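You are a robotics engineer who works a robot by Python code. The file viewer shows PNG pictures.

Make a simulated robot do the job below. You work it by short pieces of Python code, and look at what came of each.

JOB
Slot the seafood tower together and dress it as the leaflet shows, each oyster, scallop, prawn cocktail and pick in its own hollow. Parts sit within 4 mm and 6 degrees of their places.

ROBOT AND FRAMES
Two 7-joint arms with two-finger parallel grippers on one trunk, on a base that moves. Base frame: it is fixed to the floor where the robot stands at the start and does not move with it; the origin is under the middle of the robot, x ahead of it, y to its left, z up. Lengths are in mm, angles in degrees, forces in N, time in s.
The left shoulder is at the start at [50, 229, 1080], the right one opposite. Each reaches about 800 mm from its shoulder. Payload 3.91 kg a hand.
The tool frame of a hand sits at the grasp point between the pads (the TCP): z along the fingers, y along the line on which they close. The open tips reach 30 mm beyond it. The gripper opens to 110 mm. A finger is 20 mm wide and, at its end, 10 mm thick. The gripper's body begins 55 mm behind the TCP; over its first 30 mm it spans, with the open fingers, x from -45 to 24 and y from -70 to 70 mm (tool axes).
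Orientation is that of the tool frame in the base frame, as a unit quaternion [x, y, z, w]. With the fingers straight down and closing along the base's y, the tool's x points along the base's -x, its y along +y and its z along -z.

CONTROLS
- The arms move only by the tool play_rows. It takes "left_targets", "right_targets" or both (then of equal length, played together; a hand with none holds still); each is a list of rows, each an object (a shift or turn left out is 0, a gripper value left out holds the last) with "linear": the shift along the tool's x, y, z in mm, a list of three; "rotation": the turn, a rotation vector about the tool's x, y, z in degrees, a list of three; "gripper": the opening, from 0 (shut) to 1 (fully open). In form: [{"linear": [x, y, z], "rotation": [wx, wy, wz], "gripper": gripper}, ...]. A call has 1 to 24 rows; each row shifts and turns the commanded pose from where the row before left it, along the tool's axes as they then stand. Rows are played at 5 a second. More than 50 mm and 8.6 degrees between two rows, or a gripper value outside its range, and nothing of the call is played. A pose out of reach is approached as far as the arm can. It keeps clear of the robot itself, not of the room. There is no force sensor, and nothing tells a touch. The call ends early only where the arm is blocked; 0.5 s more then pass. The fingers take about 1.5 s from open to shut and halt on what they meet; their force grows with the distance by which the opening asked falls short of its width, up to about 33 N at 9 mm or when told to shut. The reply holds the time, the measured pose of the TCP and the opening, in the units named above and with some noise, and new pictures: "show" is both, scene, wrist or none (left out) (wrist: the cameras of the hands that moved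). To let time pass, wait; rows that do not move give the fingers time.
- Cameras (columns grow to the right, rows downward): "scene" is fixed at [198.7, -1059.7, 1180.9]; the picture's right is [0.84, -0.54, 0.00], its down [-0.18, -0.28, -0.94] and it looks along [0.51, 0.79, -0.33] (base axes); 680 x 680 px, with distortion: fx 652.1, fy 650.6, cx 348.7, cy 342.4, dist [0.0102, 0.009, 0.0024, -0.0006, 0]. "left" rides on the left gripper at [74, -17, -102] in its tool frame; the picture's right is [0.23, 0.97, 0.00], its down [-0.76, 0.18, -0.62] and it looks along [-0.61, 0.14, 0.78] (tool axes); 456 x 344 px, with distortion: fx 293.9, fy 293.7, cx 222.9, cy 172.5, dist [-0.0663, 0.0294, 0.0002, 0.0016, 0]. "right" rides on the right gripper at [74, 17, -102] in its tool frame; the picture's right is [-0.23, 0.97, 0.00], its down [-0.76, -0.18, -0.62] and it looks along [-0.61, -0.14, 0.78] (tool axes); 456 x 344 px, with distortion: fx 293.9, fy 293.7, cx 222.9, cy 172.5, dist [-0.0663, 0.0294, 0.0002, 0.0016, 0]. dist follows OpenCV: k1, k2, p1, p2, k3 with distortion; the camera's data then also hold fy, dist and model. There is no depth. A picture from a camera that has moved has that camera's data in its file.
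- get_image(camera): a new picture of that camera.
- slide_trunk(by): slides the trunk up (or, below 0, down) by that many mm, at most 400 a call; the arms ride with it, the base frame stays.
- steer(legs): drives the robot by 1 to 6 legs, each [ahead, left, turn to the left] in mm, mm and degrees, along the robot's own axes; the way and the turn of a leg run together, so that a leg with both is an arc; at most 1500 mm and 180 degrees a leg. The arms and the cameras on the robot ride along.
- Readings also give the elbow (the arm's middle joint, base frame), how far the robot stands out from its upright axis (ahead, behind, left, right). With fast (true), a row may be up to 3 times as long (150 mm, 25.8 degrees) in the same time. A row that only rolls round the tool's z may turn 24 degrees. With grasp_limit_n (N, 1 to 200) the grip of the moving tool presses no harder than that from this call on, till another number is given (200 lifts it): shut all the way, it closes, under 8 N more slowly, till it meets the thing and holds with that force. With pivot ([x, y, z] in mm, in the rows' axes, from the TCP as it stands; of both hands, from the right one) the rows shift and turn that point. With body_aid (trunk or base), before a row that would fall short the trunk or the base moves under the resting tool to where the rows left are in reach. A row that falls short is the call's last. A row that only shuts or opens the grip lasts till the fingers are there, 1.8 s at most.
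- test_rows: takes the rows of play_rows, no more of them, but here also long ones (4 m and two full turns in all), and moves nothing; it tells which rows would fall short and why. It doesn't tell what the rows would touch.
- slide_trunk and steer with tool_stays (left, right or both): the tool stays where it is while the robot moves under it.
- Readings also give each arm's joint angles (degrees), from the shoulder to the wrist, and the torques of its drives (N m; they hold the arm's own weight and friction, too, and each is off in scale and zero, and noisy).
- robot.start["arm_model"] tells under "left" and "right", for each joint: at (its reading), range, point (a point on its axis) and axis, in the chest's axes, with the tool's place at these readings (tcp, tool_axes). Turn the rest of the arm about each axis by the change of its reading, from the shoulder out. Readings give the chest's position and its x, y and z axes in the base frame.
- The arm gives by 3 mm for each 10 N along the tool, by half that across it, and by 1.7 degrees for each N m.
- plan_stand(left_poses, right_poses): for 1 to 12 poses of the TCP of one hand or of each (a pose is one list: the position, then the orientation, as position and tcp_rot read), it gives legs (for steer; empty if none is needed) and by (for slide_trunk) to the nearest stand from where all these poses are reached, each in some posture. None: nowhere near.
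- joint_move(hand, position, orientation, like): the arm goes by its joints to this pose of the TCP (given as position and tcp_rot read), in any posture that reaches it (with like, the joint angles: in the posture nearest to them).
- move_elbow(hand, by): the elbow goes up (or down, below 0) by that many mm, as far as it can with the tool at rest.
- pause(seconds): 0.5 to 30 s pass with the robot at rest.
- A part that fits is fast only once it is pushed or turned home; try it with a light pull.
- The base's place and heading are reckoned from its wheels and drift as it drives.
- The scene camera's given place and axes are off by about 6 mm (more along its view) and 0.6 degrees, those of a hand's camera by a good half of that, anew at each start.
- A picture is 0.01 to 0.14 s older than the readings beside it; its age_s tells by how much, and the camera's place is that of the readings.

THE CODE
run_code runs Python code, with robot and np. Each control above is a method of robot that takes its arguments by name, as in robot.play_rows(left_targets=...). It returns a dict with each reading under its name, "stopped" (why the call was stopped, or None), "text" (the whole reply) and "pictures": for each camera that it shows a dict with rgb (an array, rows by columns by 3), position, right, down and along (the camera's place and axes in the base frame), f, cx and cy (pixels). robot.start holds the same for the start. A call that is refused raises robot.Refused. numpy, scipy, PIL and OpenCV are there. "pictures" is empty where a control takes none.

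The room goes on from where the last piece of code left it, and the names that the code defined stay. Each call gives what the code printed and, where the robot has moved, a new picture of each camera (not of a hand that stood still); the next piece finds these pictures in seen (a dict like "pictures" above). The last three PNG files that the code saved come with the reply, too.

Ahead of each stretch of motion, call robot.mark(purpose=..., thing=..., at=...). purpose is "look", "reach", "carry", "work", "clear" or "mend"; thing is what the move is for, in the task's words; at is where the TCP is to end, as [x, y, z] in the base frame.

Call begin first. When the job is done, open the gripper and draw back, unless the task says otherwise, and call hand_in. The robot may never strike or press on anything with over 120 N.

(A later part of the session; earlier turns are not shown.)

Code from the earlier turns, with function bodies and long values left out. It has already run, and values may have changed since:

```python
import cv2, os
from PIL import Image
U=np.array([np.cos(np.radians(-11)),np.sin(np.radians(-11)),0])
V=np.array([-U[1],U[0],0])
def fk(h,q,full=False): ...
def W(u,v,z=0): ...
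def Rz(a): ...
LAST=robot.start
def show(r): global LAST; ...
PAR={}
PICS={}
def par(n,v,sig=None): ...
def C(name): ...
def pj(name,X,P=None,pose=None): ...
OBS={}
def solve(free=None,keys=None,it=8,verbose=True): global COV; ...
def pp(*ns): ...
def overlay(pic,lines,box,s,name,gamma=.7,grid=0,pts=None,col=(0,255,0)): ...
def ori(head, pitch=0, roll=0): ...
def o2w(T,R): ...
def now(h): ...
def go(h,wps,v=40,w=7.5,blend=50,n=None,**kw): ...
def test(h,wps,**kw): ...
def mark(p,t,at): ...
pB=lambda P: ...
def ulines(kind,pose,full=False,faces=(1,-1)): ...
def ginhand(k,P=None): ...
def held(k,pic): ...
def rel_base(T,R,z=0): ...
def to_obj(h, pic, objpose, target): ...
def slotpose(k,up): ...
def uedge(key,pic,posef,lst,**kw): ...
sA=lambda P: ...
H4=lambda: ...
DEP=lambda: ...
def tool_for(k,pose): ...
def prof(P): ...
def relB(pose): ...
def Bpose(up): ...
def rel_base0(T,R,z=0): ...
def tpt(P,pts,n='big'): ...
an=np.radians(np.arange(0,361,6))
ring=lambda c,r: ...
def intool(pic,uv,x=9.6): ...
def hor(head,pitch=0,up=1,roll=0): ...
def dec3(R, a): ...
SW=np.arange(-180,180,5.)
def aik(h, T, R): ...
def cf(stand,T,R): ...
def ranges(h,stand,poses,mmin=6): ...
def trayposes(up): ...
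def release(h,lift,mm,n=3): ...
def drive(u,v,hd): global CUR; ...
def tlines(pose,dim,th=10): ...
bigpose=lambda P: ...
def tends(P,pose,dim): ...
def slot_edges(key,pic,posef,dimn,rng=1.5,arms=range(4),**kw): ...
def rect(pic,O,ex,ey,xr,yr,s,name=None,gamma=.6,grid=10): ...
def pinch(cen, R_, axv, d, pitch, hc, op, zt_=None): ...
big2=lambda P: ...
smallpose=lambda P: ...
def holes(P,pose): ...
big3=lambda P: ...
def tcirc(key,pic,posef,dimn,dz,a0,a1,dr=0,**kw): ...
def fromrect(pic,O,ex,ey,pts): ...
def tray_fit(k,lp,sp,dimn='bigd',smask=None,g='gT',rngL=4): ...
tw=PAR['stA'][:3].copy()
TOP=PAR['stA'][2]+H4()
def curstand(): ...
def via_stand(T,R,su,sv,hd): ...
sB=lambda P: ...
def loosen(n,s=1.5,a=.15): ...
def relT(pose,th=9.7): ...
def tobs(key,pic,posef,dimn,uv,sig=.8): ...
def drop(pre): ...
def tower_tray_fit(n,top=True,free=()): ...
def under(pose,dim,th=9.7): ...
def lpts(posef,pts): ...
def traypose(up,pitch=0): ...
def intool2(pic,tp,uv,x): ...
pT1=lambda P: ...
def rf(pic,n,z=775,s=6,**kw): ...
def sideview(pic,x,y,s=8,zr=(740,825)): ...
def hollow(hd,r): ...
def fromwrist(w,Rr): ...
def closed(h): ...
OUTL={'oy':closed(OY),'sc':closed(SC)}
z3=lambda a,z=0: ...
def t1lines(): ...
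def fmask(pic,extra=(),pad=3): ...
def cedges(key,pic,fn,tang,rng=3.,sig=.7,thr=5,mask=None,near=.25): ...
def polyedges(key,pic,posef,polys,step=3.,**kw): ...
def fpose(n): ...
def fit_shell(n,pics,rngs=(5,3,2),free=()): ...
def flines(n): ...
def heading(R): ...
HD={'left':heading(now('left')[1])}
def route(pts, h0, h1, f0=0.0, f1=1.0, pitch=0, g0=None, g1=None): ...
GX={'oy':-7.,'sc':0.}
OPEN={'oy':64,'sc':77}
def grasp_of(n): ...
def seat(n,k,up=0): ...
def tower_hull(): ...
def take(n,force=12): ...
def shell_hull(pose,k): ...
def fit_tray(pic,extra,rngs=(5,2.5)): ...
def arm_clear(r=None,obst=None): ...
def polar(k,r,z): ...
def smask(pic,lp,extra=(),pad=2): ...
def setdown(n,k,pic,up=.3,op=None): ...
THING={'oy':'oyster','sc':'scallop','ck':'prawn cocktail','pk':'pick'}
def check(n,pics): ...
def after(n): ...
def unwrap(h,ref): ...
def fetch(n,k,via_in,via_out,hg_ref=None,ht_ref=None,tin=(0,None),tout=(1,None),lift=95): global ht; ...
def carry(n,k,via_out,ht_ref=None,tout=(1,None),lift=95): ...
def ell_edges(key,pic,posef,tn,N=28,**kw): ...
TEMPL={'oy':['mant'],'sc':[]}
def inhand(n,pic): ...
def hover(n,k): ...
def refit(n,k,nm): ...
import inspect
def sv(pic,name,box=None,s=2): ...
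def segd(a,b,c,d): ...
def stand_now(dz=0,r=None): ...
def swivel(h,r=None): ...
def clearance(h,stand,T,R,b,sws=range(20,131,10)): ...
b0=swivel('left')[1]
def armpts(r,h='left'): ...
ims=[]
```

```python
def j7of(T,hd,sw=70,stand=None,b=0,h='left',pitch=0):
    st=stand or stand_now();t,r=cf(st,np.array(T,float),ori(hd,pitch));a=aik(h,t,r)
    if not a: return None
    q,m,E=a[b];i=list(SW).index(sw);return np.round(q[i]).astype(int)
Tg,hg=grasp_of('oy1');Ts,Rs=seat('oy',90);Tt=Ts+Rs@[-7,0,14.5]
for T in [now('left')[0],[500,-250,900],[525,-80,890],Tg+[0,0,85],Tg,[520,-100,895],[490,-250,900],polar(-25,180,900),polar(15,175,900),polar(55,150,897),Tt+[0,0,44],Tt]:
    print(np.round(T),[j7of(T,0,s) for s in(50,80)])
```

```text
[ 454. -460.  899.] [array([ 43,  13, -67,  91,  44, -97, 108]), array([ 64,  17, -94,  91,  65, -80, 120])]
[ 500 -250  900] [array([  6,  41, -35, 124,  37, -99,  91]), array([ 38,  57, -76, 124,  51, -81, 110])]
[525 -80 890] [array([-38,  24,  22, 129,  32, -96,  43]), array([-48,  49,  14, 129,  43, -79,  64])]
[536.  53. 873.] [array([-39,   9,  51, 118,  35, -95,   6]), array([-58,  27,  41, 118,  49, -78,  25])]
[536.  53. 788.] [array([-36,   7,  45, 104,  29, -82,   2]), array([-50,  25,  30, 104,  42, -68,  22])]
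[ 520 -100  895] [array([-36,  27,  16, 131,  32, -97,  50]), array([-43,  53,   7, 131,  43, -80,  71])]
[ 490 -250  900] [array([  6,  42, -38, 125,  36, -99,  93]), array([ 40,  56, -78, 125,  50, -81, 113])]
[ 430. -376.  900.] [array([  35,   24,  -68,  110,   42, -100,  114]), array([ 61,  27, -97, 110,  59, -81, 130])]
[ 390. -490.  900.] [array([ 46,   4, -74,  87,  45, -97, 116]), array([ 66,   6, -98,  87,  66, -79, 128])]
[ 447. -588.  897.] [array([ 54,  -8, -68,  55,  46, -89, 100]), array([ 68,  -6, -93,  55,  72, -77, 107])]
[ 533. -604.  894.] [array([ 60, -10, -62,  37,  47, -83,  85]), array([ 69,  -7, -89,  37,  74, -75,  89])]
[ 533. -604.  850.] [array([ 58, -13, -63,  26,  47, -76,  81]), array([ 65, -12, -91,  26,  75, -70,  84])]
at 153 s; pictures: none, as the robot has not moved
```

```python
def reach_sh(n,vias,lift=95,force=12,dz=0):
    # vias: list of (point,heading)
    Tg,hg=grasp_of(n);Tg=Tg+[0,0,dz];hg=unwrap(hg,vias[-1][1] if vias else HD['left']);op=OPEN[n[:2]]/110
    wps=[(np.array(p,float),ori(h),op) for p,h in vias]+[(Tg+[0,0,z],ori(hg),op) for z in(lift-10,35,0)]
    if 'every' not in test('left',wps): return False
    mark('reach',THING[n[:2]],Tg);go('left',wps,v=[42]*(len(vias)+1)+[30,16],blend=35,quiet=True);HD['left']=hg
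    take(n,force);return True
def carry2(n,k,vias,lift=95,hov=14):
    Tg,Rg=now('left');Tt,Rt=tool_for(n,seat(n,k,hov));ht=unwrap(heading(Rt),vias[-1][1] if vias else HD['left'])
    wps=[(Tg+[0,0,lift],ori(HD['left']))]+[(np.array(p,float),ori(h)) for p,h in vias]+[(Tt+[0,0,30],ori(ht)),(Tt,ori(ht))]
    if 'every' not in test('left',wps): return
    mark('carry',THING[n[:2]],Tt-[0,0,hov]);go('left',wps,v=[30]+[40]*len(vias)+[38,15],blend=35,quiet=True);HD['left']=ht
    pic=hover(n,k);refit(n,k,pic[1:]);arm_clear();return pic
pic=None
if reach_sh('oy1',[([500,-250,900],15),([527,-60,890],48)]):
    pic=carry2('oy1',90,[([520,-100,895],48),([490,-250,900],32),(polar(-25,180,900),22),(polar(15,175,900),27),(polar(55,150,897),48)])
print(LAST['left_joint angles'])
```

```text
17 rows: every row is in reach
width 44.4
26 rows: every row is in reach
L41 cam-tcp [-1.03 -0.71 -0.52] [-0.04 -0.1   0.17]
in hand [ 0.69  0.51  0.52  0.06 -1.96 -0.54]
tray pts 40 51 p [-0.89 -1.11 -0.91 -0.    0.17 -0.07] [0.25 0.16 0.22]
scene pts 27 [-0.14  0.23  2.27  0.21 -0.31 -0.24] [-0.76 -1.39 -0.63 -0.08  0.19 -0.1 ] offset [-1.92 -1.06 15.5 ] [ 0.39 -0.26 -0.51]
forearm axis to tower top [-44. -15.  42.] 63
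[57.4, -8.7, -63.9, 36.7, 47.1, -80.9, 157.9]
at 165 s; pictures: scene, left, a.png
```

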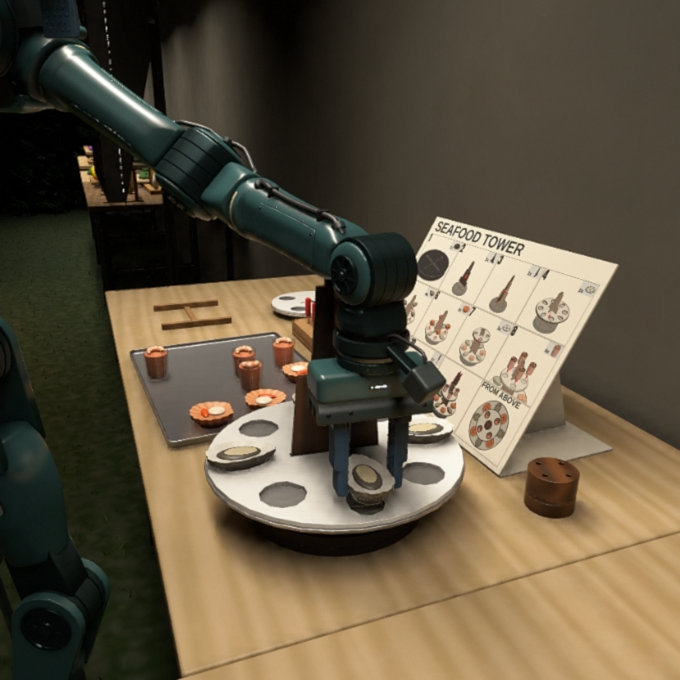

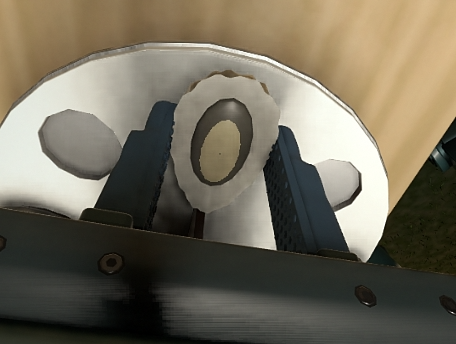

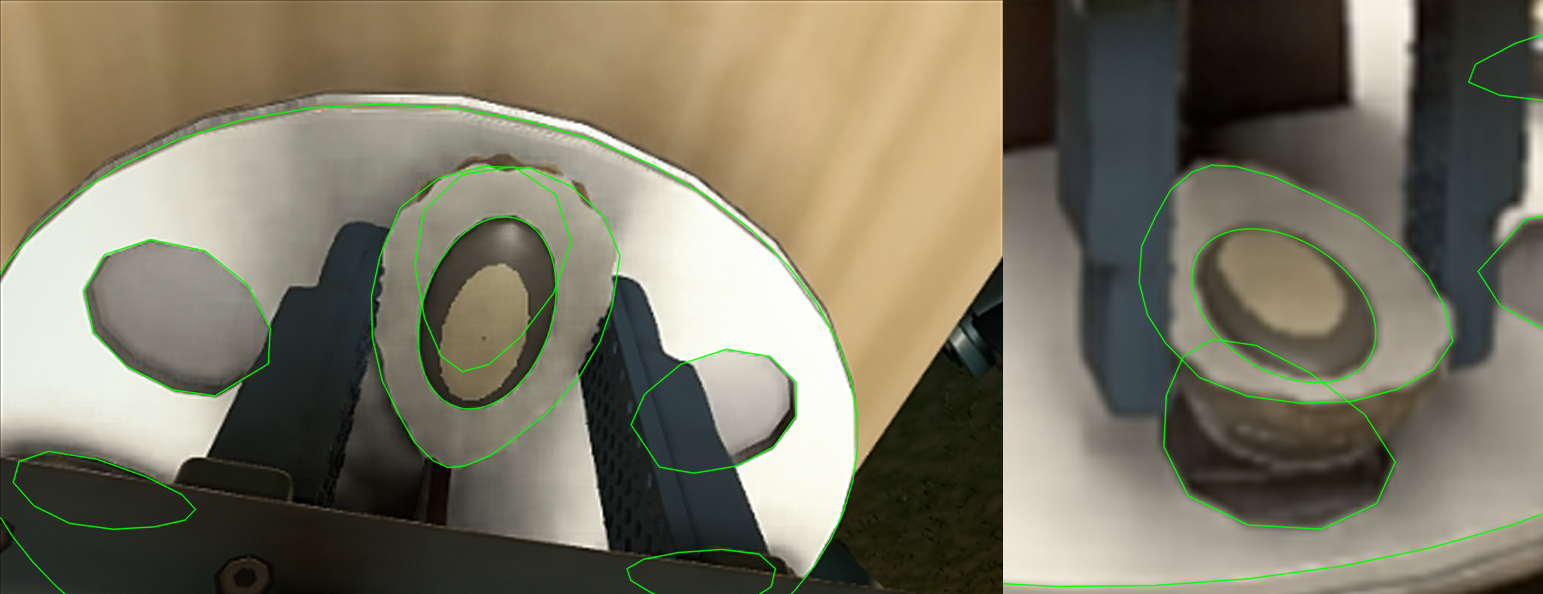

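```python
T,R=setdown('oy1',90,pic); arm_clear(); go('left',[(T+[0,0,50],R)],v=25,quiet=True); after('oy1')
```

```text
tcp moved -15.0 wanted -15.196334546961339
forearm axis to tower top [-47. -15.  30.] 58
L42 cam-tcp [-0.44 -1.34 -0.78] [-0.13  0.03  0.1 ]
tray pts 30 72 p [-0.98 -1.25 -2.   -0.03  0.11 -0.25] [0.29 0.21 0.33]
oy1 seat error [ 0.22  1.   -0.85  0.77 -0.36 -0.67] +- [0.16 0.11 0.22 0.75 0.35 0.47]
at 168 s; pictures: scene, left, c.png
```

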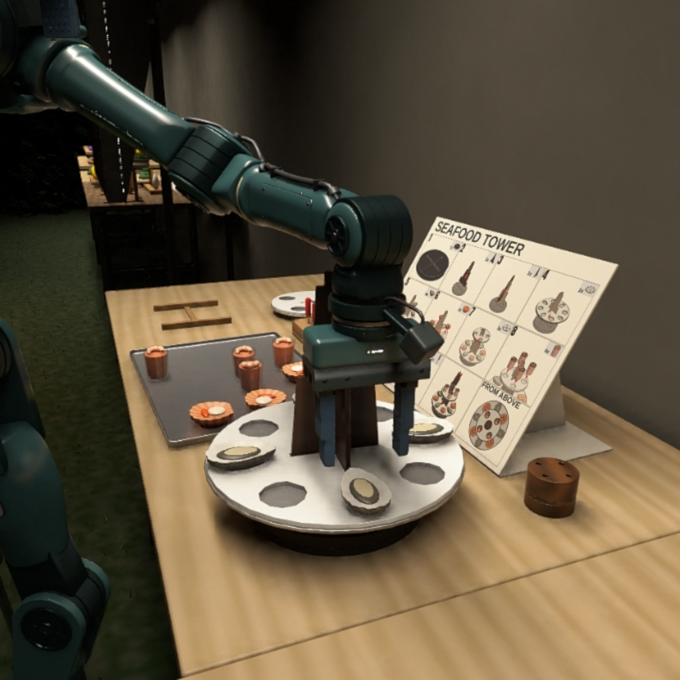

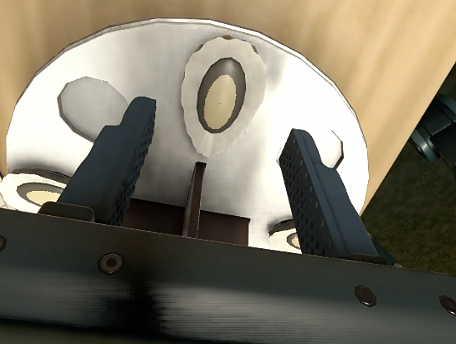

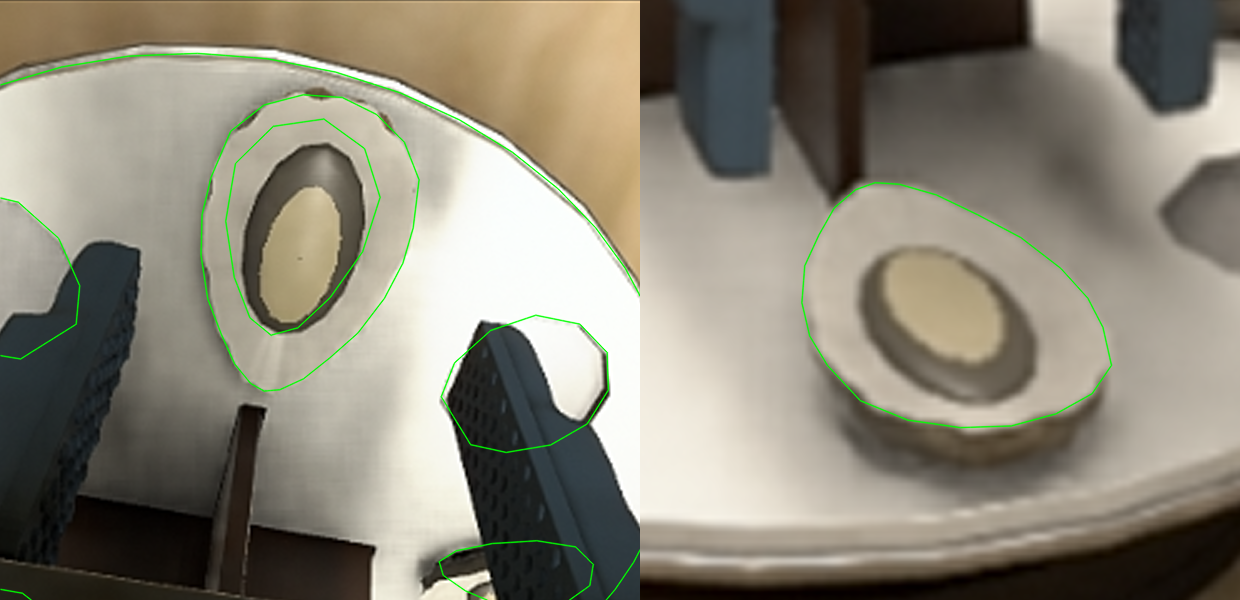

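```python
Ts,Rs=seat('sc',135);T=Ts+[0,0,14.5];print(T,swivel('left'))
for dz in(0,-40,-70,-110):
    print('dz',dz);clearance('left',stand_now(dz),T,ori(118.6),0,range(40,131,30))
t,hd=curstand();print(t,hd,t[:2]@U[:2],t[:2]@V[:2]) if 'U' in globals() else None
for dv,h_ in((-60,-43.8),(-120,-43.8),(-200,-43.8),(-300,-43.8)):
    s=stand_now();p=np.r_[s[:2],0]+W(0,dv);print('dv',dv);clearance('left',(p[0],p[1],h_,s[3]),T,ori(118.6),0,range(40,131,30))
for n in ['sc1','sc2','sc3','sc4']: print(n,[k for k in OBS if k.startswith('f'+n)])
vis_=[]
for nm in PICS:
    if nm[0]=='L' and int(nm[1:])>=28:
        m=fmask(nm);o=[]
        for n in ['sc1','sc2','sc3','sc4']:
            T_,R_=fpose(n)(PAR);X=z3(OUTL['sc'])@R_.T+T_
            if ((X-C(nm)['position'])@C(nm)['along']).min()>50:
                uv=pj(nm,X);f=np.mean([m(*q) for q in uv])
                if f>.3:o.append((n,round(f,2),round(np.linalg.norm(T_-C(nm)['position']))))
        print(nm,o)
```

```text
[ 617.1  -590.68  849.57] (np.float64(7.519179671099657), 0, np.float64(50.0))
dz 0
out of reach
dz -40
 sw 40 m -1 [  64  -11  -48   19   38  -79 -173] elbow [ 507. -317. 1097.] fore 30
 sw 70 m 1 [  68   -8  -77   19   67  -75 -170] elbow [ 524. -316. 1117.] fore 39
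 sw 100 m 2 [  73   -8 -105   19   97  -70 -169] elbow [ 530. -322. 1142.] fore 47
 sw 130 m 0 [  77  -11 -134   19  127  -65 -171] elbow [ 523. -334. 1165.] fore 54
dz -70
 sw 40 m 1 [  64   -8  -47   28   38  -85 -171] elbow [ 518. -308. 1066.] fore 24
 sw 70 m 5 [  70   -5  -76   28   67  -79 -166] elbow [ 541. -305. 1095.] fore 37
 sw 100 m 6 [  77   -5 -105   28   96  -72 -165] elbow [ 549. -313. 1131.] fore 47
 sw 130 m 4 [  83   -8 -133   28  126  -66 -168] elbow [ 539. -328. 1164.] fore 55
dz -110
 sw 40 m 3 [  65   -6  -47   34   39  -91 -169] elbow [ 528. -304. 1032.] fore 22
 sw 70 m 8 [  73   -2  -75   34   67  -84 -163] elbow [ 556. -298. 1069.] fore 36
 sw 100 m 10 [  81   -2 -103   34   96  -76 -162] elbow [ 564. -304. 1115.] fore 47
 sw 130 m 6 [  89   -6 -132   34  126  -67 -165] elbow [ 551. -322. 1156.] fore 55
[ 152.81 -220.62 1271.5 ] -43.1979312507906 192.09676626089004 -187.4055315177325
dv -60
 sw 40 m 1 [  52    2  -47   41   36  -83 -171] elbow [ 519. -309. 1079.] fore 27
 sw 70 m 8 [  61    7  -76   41   63  -74 -164] elbow [ 556. -307. 1120.] fore 46
 sw 100 m 10 [  71    7 -105   41   90  -64 -161] elbow [ 572. -324. 1170.] fore 62
 sw 130 m 7 [  80    2 -134   41  120  -54 -164] elbow [ 563. -353. 1216.] fore 73
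dv -120
 sw 40 m 1 [  43   12  -43   58   35  -88 -170] elbow [ 520. -306. 1051.] fore 21
 sw 70 m 11 [  56   19  -73   58   60  -77 -160] elbow [ 571. -301. 1107.] fore 47
 sw 100 m 16 [  71   20 -105   58   85  -63 -156] elbow [ 596. -324. 1176.] fore 68
 sw 130 m 12 [  84   13 -135   58  113  -49 -159] elbow [ 589. -367. 1239.] fore 83
dv -200
 sw 40 m -1 [  33   22  -35   73   35  -92 -174] elbow [ 502. -313. 1030.] fore 12
 sw 70 m 10 [  48   33  -67   73   58  -79 -161] elbow [ 566. -300. 1098.] fore 44
 sw 100 m 17 [  69   34 -103   73   79  -62 -154] elbow [ 604. -325. 1180.] fore 70
 sw 130 m 10 [  87   26 -136   73  104  -44 -155] elbow [ 604. -382. 1256.] fore 89
dv -300
 sw 40 m -5 [ 19  30 -20  85  34 -94 177] elbow [ 460. -335. 1017.] fore 7
 sw 70 m 3 [  34   46  -52   85   55  -80 -168] elbow [ 531. -307. 1092.] fore 33
 sw 100 m 13 [  63   51  -96   85   74  -62 -159] elbow [ 583. -329. 1183.] fore 67
 sw 130 m 9 [  89   42 -138   85   94  -41 -156] elbow [ 601. -393. 1266.] fore 91
sc1 ['fsc1L18', 'fsc1L14']
sc2 ['fsc2L4', 'fsc2L11', 'fsc2L34', 'fsc2L18']
sc3 []
sc4 ['fsc4L11', 'fsc4L12', 'fsc4L5']
L28 []
L29 []
L30 []
L31 []
L32 []
L33 []
L34 [('sc2', np.float64(0.82), 334), ('sc3', np.float64(0.35), 377)]
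L35 []
L36 []
L37 []
L38 []
L39 []
L40 [('sc2', np.float64(0.53), 389), ('sc3', np.float64(0.65), 439), ('sc4', np.float64(0.35), 497)]
L41 []
L42 []
at 168 s; pictures: none, as the robot has not moved
```

```python
Ts,Rs=seat('sc',135);T=Ts+[0,0,14.5]
for h_ in(-58,-68,-78):
    s=stand_now();print('hd',h_);clearance('left',(s[0],s[1],h_,s[3]),T,ori(118.6),0,range(40,131,15))
for nm in ['L32','L33','L34']:
    t=PICS[nm]['r']['text'];print(nm,PICS[nm]['stand'],PICS[nm]['r']['stopped'],t[:300].replace('\n',' | '))
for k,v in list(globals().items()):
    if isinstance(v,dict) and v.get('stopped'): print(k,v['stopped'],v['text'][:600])
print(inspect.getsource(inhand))
```

```text
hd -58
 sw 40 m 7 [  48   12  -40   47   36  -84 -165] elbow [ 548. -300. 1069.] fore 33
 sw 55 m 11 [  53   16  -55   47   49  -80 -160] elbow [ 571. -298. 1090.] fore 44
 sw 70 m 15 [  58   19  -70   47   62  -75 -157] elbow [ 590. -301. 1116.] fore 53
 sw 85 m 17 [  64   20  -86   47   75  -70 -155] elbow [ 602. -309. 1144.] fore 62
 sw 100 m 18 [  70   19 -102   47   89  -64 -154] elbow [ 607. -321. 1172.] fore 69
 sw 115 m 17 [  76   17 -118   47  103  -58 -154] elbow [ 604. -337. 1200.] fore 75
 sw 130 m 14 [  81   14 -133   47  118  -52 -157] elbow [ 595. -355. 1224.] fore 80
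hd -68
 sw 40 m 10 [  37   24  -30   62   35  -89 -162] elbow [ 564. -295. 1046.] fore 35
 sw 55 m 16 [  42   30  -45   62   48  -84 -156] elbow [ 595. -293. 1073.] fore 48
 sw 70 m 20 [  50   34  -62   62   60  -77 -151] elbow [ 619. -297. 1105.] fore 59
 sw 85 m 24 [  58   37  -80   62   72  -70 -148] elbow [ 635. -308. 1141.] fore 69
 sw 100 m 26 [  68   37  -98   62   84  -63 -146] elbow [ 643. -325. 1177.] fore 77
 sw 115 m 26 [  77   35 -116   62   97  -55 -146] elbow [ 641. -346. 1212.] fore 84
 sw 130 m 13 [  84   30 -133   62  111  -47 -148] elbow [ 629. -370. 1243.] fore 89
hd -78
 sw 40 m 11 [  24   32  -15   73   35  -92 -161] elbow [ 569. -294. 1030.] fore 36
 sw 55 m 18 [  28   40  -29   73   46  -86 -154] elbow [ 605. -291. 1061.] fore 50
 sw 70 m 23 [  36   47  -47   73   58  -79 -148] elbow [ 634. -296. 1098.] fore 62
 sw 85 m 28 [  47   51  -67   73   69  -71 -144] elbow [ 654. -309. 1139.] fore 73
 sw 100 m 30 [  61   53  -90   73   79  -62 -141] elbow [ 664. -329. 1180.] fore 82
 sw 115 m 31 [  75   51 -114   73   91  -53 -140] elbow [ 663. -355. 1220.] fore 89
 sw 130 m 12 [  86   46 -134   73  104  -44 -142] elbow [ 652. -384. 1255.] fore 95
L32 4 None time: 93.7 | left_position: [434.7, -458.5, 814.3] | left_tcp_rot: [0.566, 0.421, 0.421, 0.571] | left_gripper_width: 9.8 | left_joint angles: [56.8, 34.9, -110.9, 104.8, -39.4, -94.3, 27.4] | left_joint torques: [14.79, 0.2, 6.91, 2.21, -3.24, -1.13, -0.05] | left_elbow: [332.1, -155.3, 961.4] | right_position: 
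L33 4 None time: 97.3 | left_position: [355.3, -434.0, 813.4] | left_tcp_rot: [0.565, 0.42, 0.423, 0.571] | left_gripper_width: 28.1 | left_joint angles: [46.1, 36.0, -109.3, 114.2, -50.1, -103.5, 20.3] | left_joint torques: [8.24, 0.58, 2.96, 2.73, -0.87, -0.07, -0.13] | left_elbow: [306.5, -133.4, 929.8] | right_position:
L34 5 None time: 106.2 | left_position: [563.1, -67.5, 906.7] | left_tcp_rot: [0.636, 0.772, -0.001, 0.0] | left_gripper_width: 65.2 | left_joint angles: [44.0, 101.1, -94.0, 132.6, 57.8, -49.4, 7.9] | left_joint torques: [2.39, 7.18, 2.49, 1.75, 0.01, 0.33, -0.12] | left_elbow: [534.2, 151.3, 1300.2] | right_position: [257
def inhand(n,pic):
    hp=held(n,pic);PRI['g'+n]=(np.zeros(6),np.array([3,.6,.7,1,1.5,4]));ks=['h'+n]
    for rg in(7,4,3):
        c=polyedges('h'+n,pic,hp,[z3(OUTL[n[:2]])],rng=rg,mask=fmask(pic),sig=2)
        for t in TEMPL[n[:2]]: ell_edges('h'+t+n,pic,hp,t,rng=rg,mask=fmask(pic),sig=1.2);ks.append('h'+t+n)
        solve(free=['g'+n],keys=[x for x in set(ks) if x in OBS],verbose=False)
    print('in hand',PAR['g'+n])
at 168 s; pictures: none, as the robot has not moved
```

```python
def olines(n,pose=None):
    T_,R_=pose or fpose(n)(PAR);k=n[:2];L=[z3(OUTL[k])@R_.T+T_]
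    for t in TEMPL[k]: c_,a,b,z=PAR[t];L.append(np.c_[c_+a*np.cos(an),b*np.sin(an),z+0*an]@R_.T+T_)
    return L
rows=[]
for n in ['sc1','sc2','sc3','sc4']:
    T_,R_=fpose(n)(PAR);c=[]
    for nm in PICS:
        if nm[0]!='L' and nm!='S42':continue
        X=z3(OUTL['sc'])@R_.T+T_
        if ((X-C(nm)['position'])@C(nm)['along']).min()>50:
            m=fmask(nm) if nm[0]=='L' else (lambda x,y:True);f=np.mean([m(*q) for q in pj(nm,X)]);d=np.linalg.norm(T_-C(nm)['position'])
            if f>.5 and nm[0]=='L':c.append((d/f,nm))
    c=[x[1] for x in sorted(c)][:4];print(n,c);ims=[]
    for nm in c+['S42']:
        o=rect(nm,T_,R_[:,0],R_[:,1],(-45,45),(-45,45),3,None,.9,0)
        cv2.polylines(o,[np.round(np.c_[OUTL['sc'][:,0]+45,45-OUTL['sc'][:,1]]*3*16).astype(np.int32)],False,(0,255,0),1,cv2.LINE_AA,4);cv2.putText(o,n+nm,(3,14),0,.5,(255,255,0),1);ims.append(o)
    while len(ims)<5: ims.append(ims[0]*0)
    rows.append(np.hstack(ims))
Image.fromarray(np.vstack(rows)).save('a.png')
```

```text
sc1 ['L18', 'L17', 'L14', 'L13']
sc2 ['L34', 'L18', 'L11', 'L14']
sc3 ['L2', 'L1', 'L40', 'L3']
sc4 ['L12', 'L11', 'L5', 'L2']
at 168 s; pictures: a.png
```

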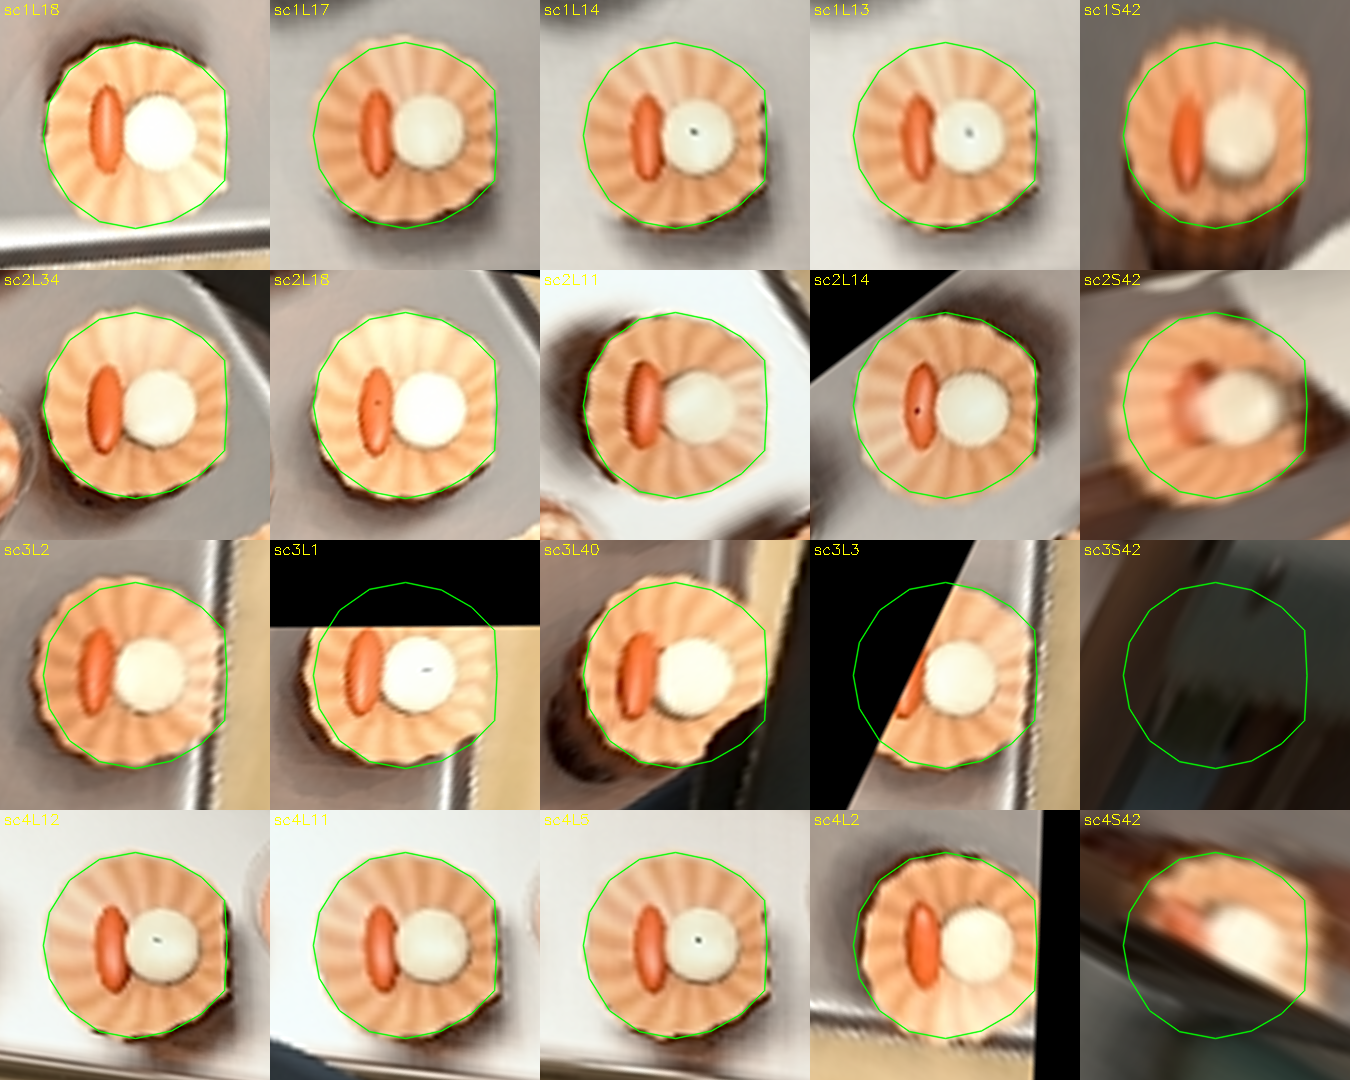

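```python
par('roe',[-9.7,5.5,14.5,0],[2,2,2,5]);par('mus',[8,12,12,0],[2,2,2,5])
PAR['f_sc3'][:]=[695,-247,-6]
views={'sc1':['L18','L17','L14','L13'],'sc2':['L34','L18','L11','L14'],'sc3':['L2','L1','L40','L3'],'sc4':['L12','L11','L5','L2']}
for rg in(3,2,2):
    ks=[]
    for n,ps in views.items():
        for pic in ps:
            d=np.linalg.norm(C(pic)['position']-fpose(n)(PAR)[0]);m=fmask(pic)
            polyedges('f%s%s'%(n,pic),pic,fpose(n),[z3(OUTL['sc'])],rng=rg*280/d,mask=m,sig=1);ks.append('f%s%s'%(n,pic))
            for t in('roe','mus'): ell_edges('t%s%s%s'%(t,n,pic),pic,fpose(n),t,rng=rg*280/d,mask=m,sig=1);ks.append('t%s%s%s'%(t,n,pic))
    solve(free=['roe','mus']+['f_'+n for n in views],keys=[k for k in ks if k in OBS],verbose=False)
pp('roe','mus',*['f_'+n for n in views])
TEMPL['sc']=['roe','mus']
rows=[]
for n,ps in views.items():
    ims=[]
    for nm in ps:
        c=pj(nm,fpose(n)(PAR)[0])[0].astype(int);ims.append(overlay(nm,olines(n),(c[0]-45,c[1]-45,c[0]+45,c[1]+45),3.5,None,1))
    rows.append(np.hstack(ims))
Image.fromarray(np.vstack(rows)).save('a.png')
```

```text
roe [-8.84  6.12 14.84 -1.98] +- [0.12 0.12 0.16 0.17]
mus [ 8.13 12.   12.01 -0.21] +- [0.13 0.13 0.13 0.16]
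f_sc1 [ 516.   -228.3   -12.23] +- [0.11 0.12 0.76]
f_sc2 [ 604.85 -227.79 -133.51] +- [0.1  0.11 0.7 ]
f_sc3 [ 695.21 -246.83   -8.75] +- [0.14 0.13 0.85]
f_sc4 [ 707.65 -154.05   91.3 ] +- [0.11 0.12 0.72]
at 168 s; pictures: a.png
```

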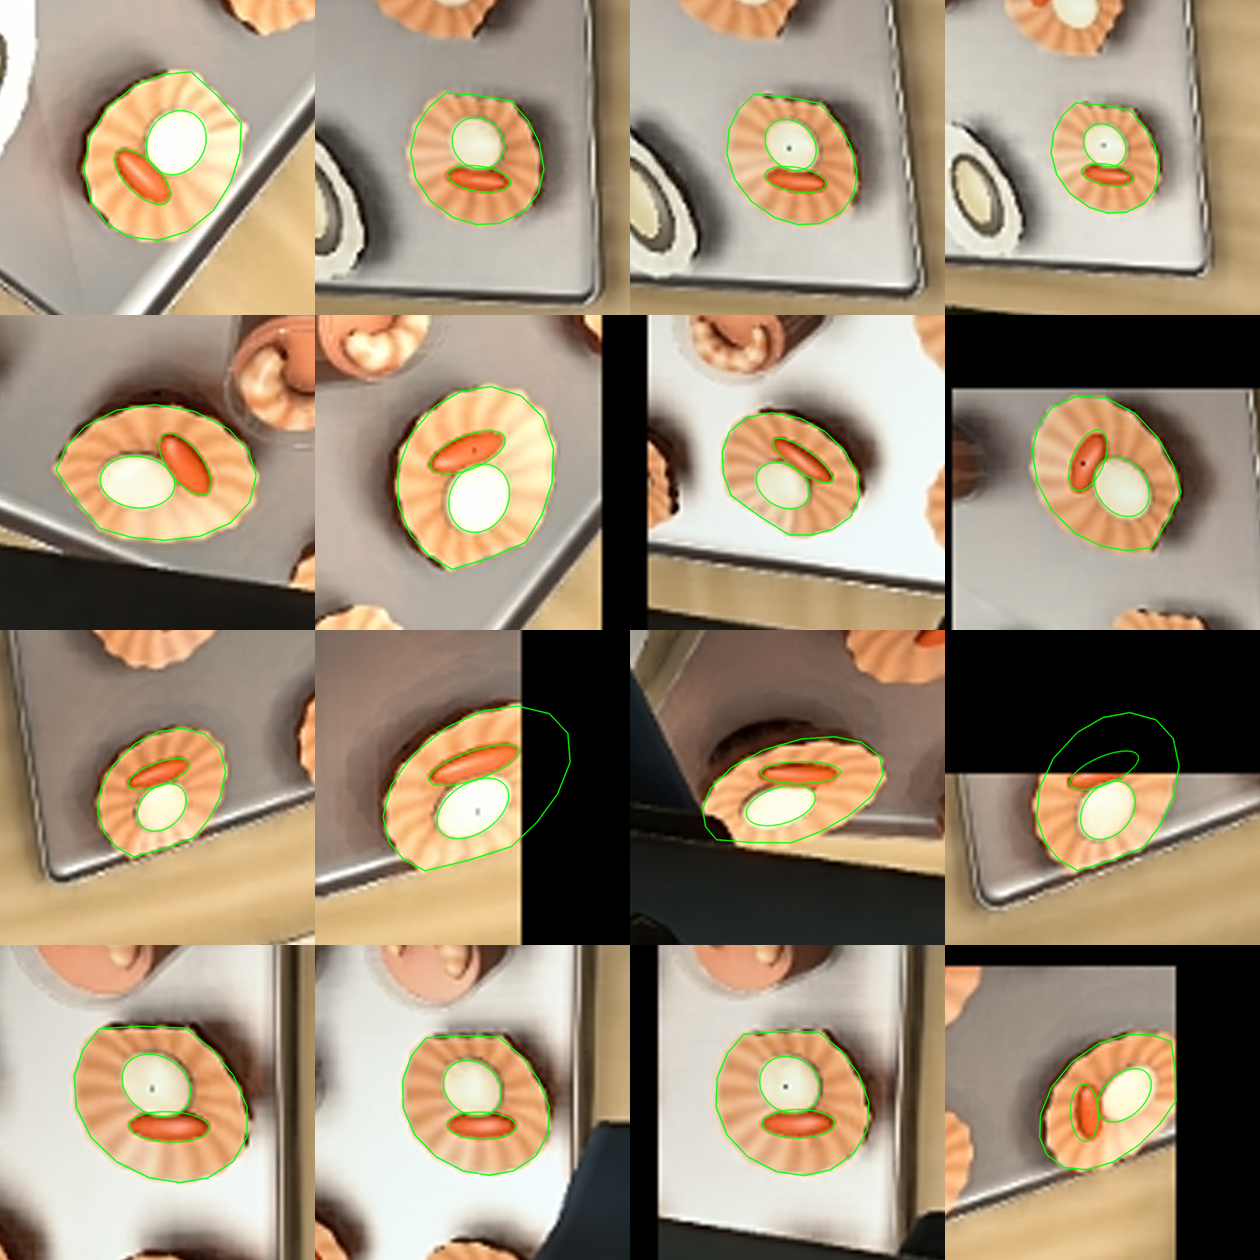

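```python
def footprint(T,R,op,th=9.5):
    return [np.array([[x,s*y,25.5] for x,y in[(-10,op/2),(10,op/2),(10,op/2+th),(-10,op/2+th),(-10,op/2)]])@R.T+T for s in(1,-1)]
L=[]
for n in views:
    T,h=grasp_of(n);L+=footprint(T,ori(h),77)
Image.fromarray(np.hstack([overlay('L11',L,(0,0,456,280),1.7,None,1),overlay('L2',L,(0,0,456,280),1.7,None,1)])).save('a.png')
overlay('L14',L,(0,0,456,280),2.5,'b.png',1);
for T in [polar(55,150,900),polar(15,175,900),polar(-25,180,900),[560,-260,900],[680,-170,890],grasp_of('sc4')[0],[600,-230,900],seat('sc',45)[0]+[0,0,14.5]]:
    print(np.round(T),[j7of(T,0,s) for s in(50,80)])
```

```text
[ 447. -588.  900.] [array([ 55,  -8, -68,  55,  46, -89, 100]), array([ 68,  -6, -93,  55,  72, -77, 107])]
[ 390. -490.  900.] [array([ 46,   4, -73,  87,  45, -97, 116]), array([ 66,   6, -98,  87,  66, -80, 128])]
[ 430. -376.  900.] [array([  35,   24,  -67,  110,   42, -100,  114]), array([ 61,  28, -97, 110,  59, -81, 130])]
[ 560 -260  900] [array([   9,   40,  -28,  115,   40, -100,   81]), array([ 37,  58, -66, 115,  56, -81,  97])]
[ 680 -170  890] [array([  1,  42,  -1, 100,  42, -97,  51]), array([ 11,  64, -29, 100,  61, -79,  65])]
[ 708. -154.  788.] [array([  3,  37,  -5,  79,  37, -81,  41]), array([ 12,  54, -35,  79,  57, -67,  54])]
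[ 600 -230  900] [array([   4,   41,  -17,  112,   41, -100,   70]), array([ 26,  62, -52, 112,  58, -81,  86])]
[ 469. -547.  850.] [array([ 48,  -1, -68,  60,  44, -85,  98]), array([ 63,   1, -95,  60,  68, -73, 107])]
at 168 s; pictures: a.png, b.png
```

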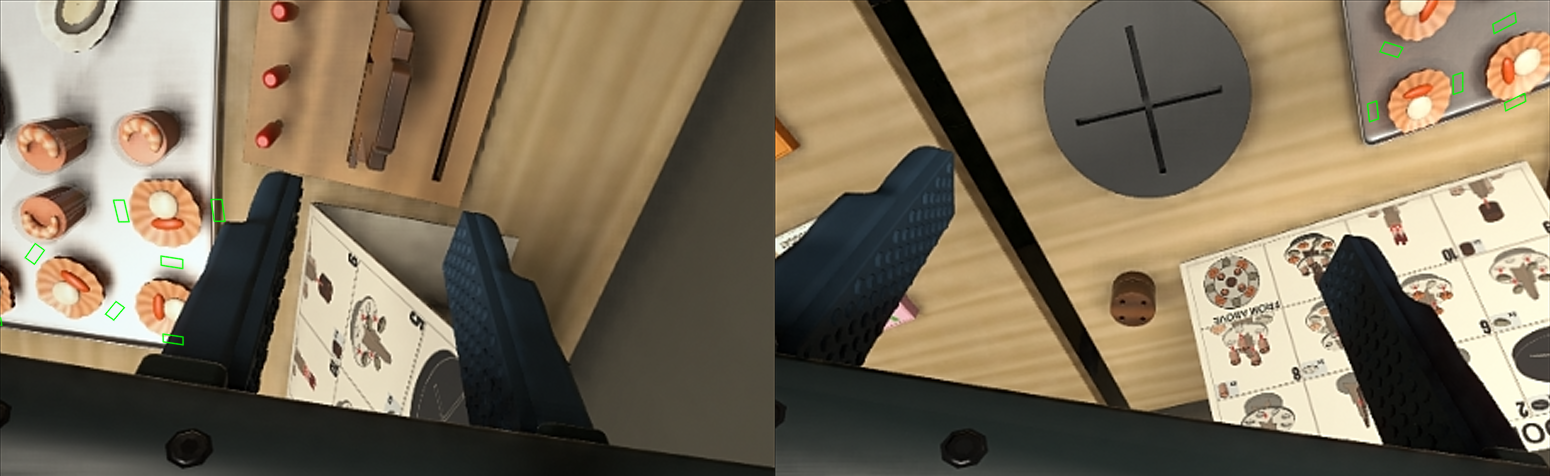

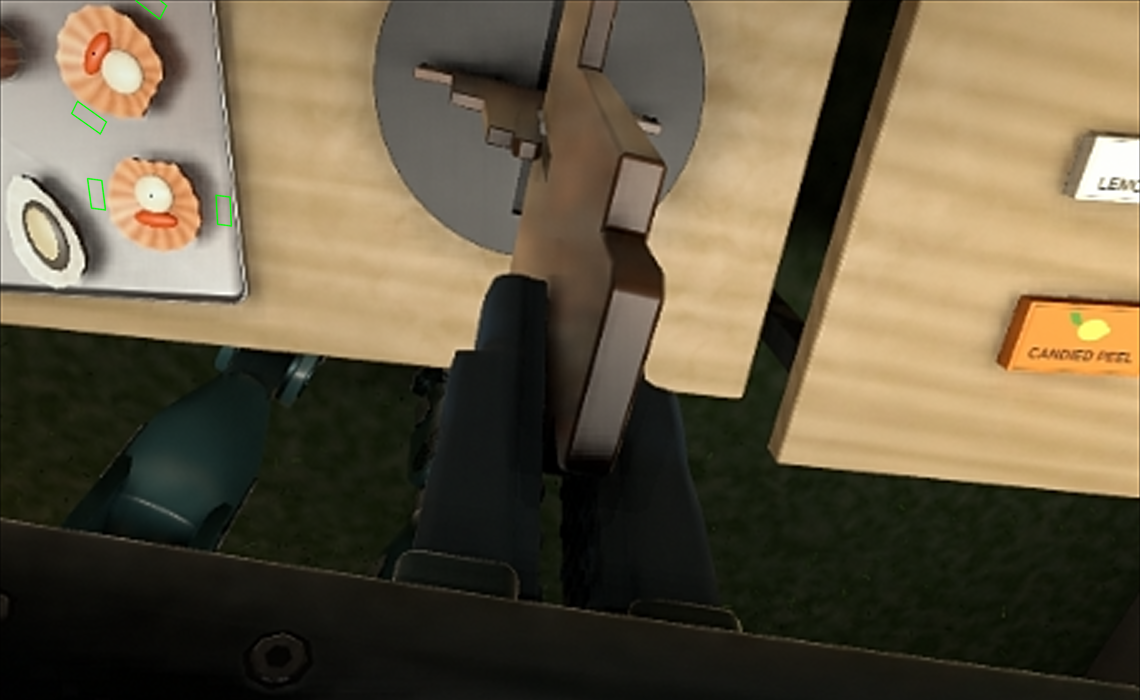

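```python
OPEN['sc']=75;pic=None
if reach_sh('sc4',[(polar(55,150,903),48),(polar(15,175,903),27),(polar(-25,180,903),25),([560,-260,900],55)],dz=3):
    pic=carry2('sc4',45,[([590,-245,900],55),(polar(-28,180,903),17),(polar(15,160,900),17)])
print(LAST['left_joint angles'])
```

```text
22 rows: every row is in reach
width 59.4
20 rows: every row is in reach
L43 cam-tcp [-2.59  1.47 -0.53] [0.07 0.16 0.07]
in hand [ 3.03  0.09  1.89  0.45 -2.01  0.06]
tray pts 18 51 p [-1.2  -0.56 -1.01  0.08  0.09 -0.07] [0.2  0.24 0.42]
scene pts 28 [ 2.74  0.03  2.4   0.33 -0.98  0.11] [-1.6  -0.76 -0.87 -0.01  0.07 -0.07] offset [ 1.38 -0.87 14.78] [ 0.54 -0.67 -0.09]
forearm axis to tower top [-81.  14.  30.] 88
[52.1, 4.2, -74.3, 69.9, 50.8, -87.0, 133.0]
at 180 s; pictures: scene, left, a.png
```

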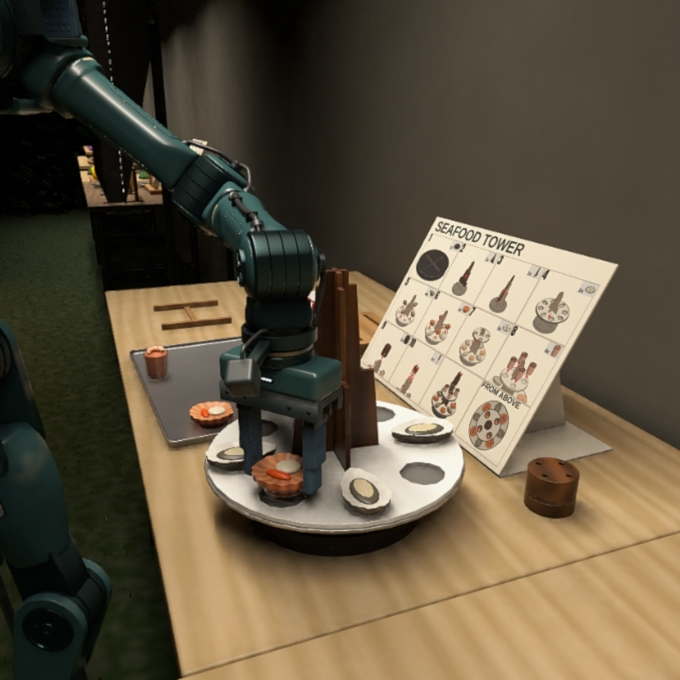

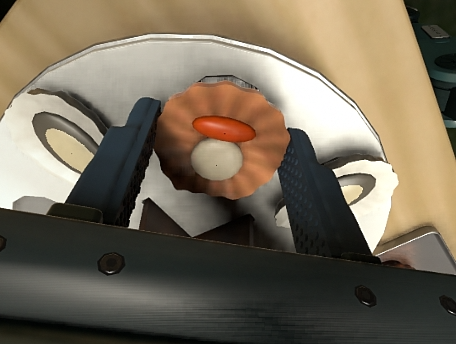

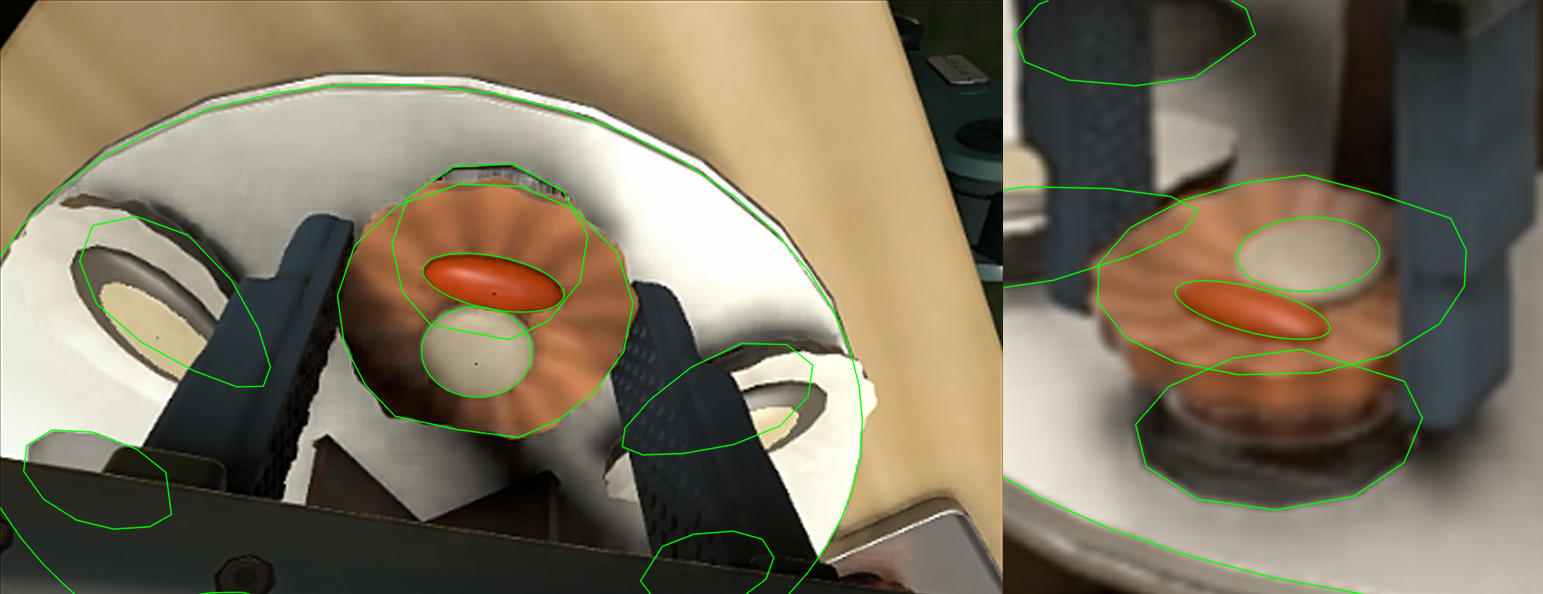

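```python
T,R=setdown('sc4',45,pic); go('left',[(T+[0,0,50],R)],v=25,quiet=True); after('sc4')
```

```text
tcp moved -14.799999999999955 wanted -14.479846714832775
L44 cam-tcp [-1.43 -1.13 -0.27] [-0.06 -0.01  0.03]
tray pts 18 71 p [-1.14 -1.09 -0.01 -0.16  0.07  0.07] [0.27 0.34 0.4 ]
sc4 seat error [ 0.32  0.6   0.06  0.61 -1.57 -0.74] +- [0.15 0.12 0.22 0.48 0.4  1.01]
at 184 s; pictures: scene, left, c.png
```

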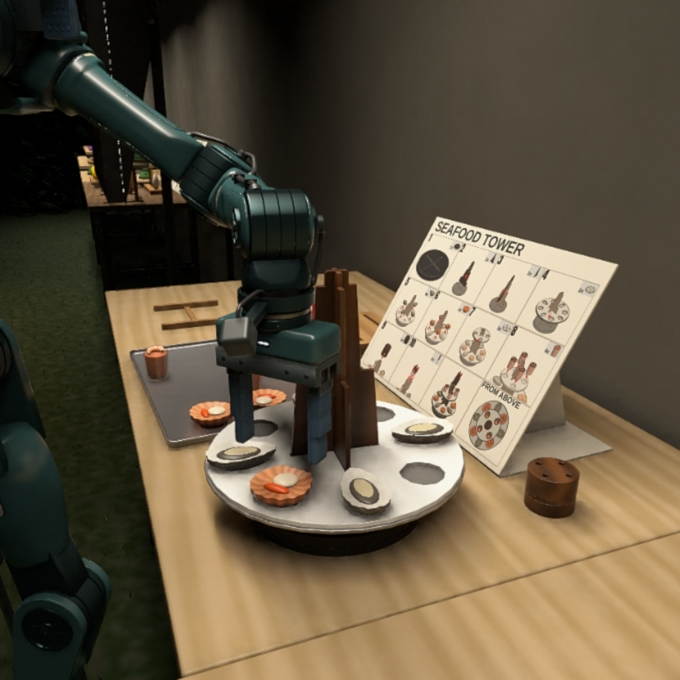

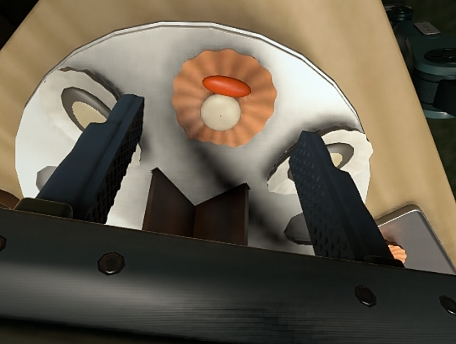

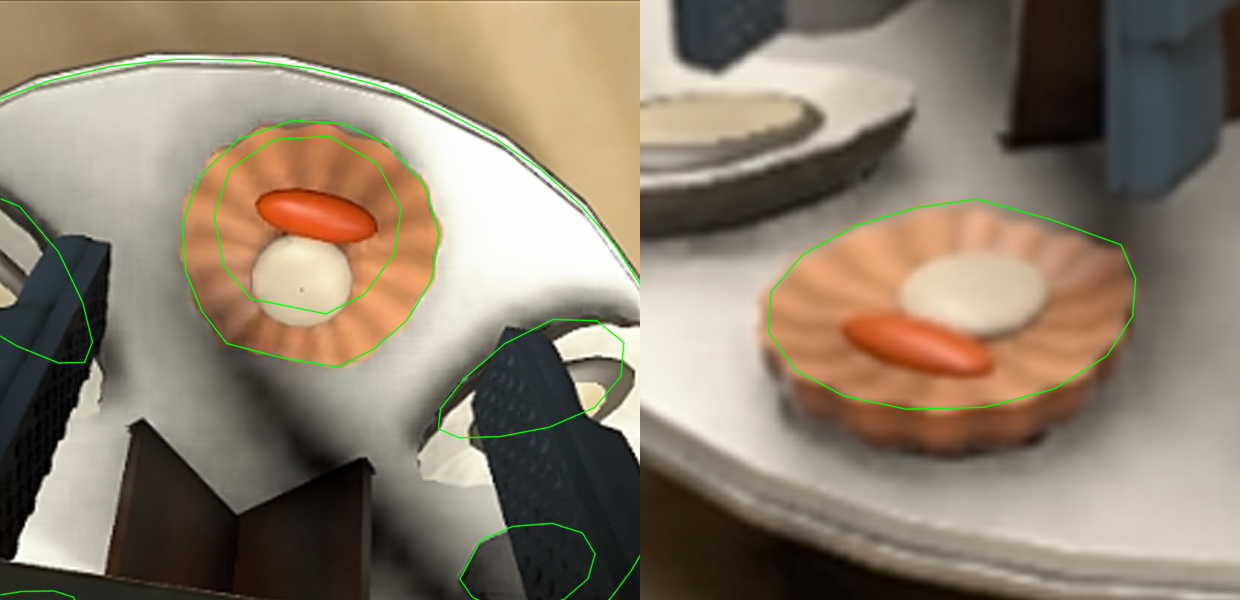

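```python
pic=None
if reach_sh('sc1',[(polar(10,150,903),15),(polar(-38,175,900),0)],dz=2):
    pic=carry2('sc1',-45,[(polar(-55,185,895),-40)])
print(LAST['left_joint angles'])
```

```text
13 rows: every row is in reach
width 59.6
11 rows: every row is in reach
L45 cam-tcp [-0.03 -0.06  0.19] [ 0.02  0.07 -0.01]
in hand [ 1.1   0.02  1.47  0.62 -1.58 -0.35]
tray pts 4 52 p [-0.97 -0.54  0.47  0.    0.01  0.05] [0.32 0.23 0.63]
scene pts 17 [ 1.09  0.01  1.5   0.7  -1.47 -0.34] [-1.23  0.06 -0.54  0.    0.01  0.  ] offset [ 0.13 -0.8  16.06] [ 0.78 -1.44 -0.24]
forearm axis to tower top [-53.  95.  22.] 111
[56.2, 33.9, -88.8, 102.0, 58.4, -79.3, 53.0]
at 192 s; pictures: scene, left, a.png
```

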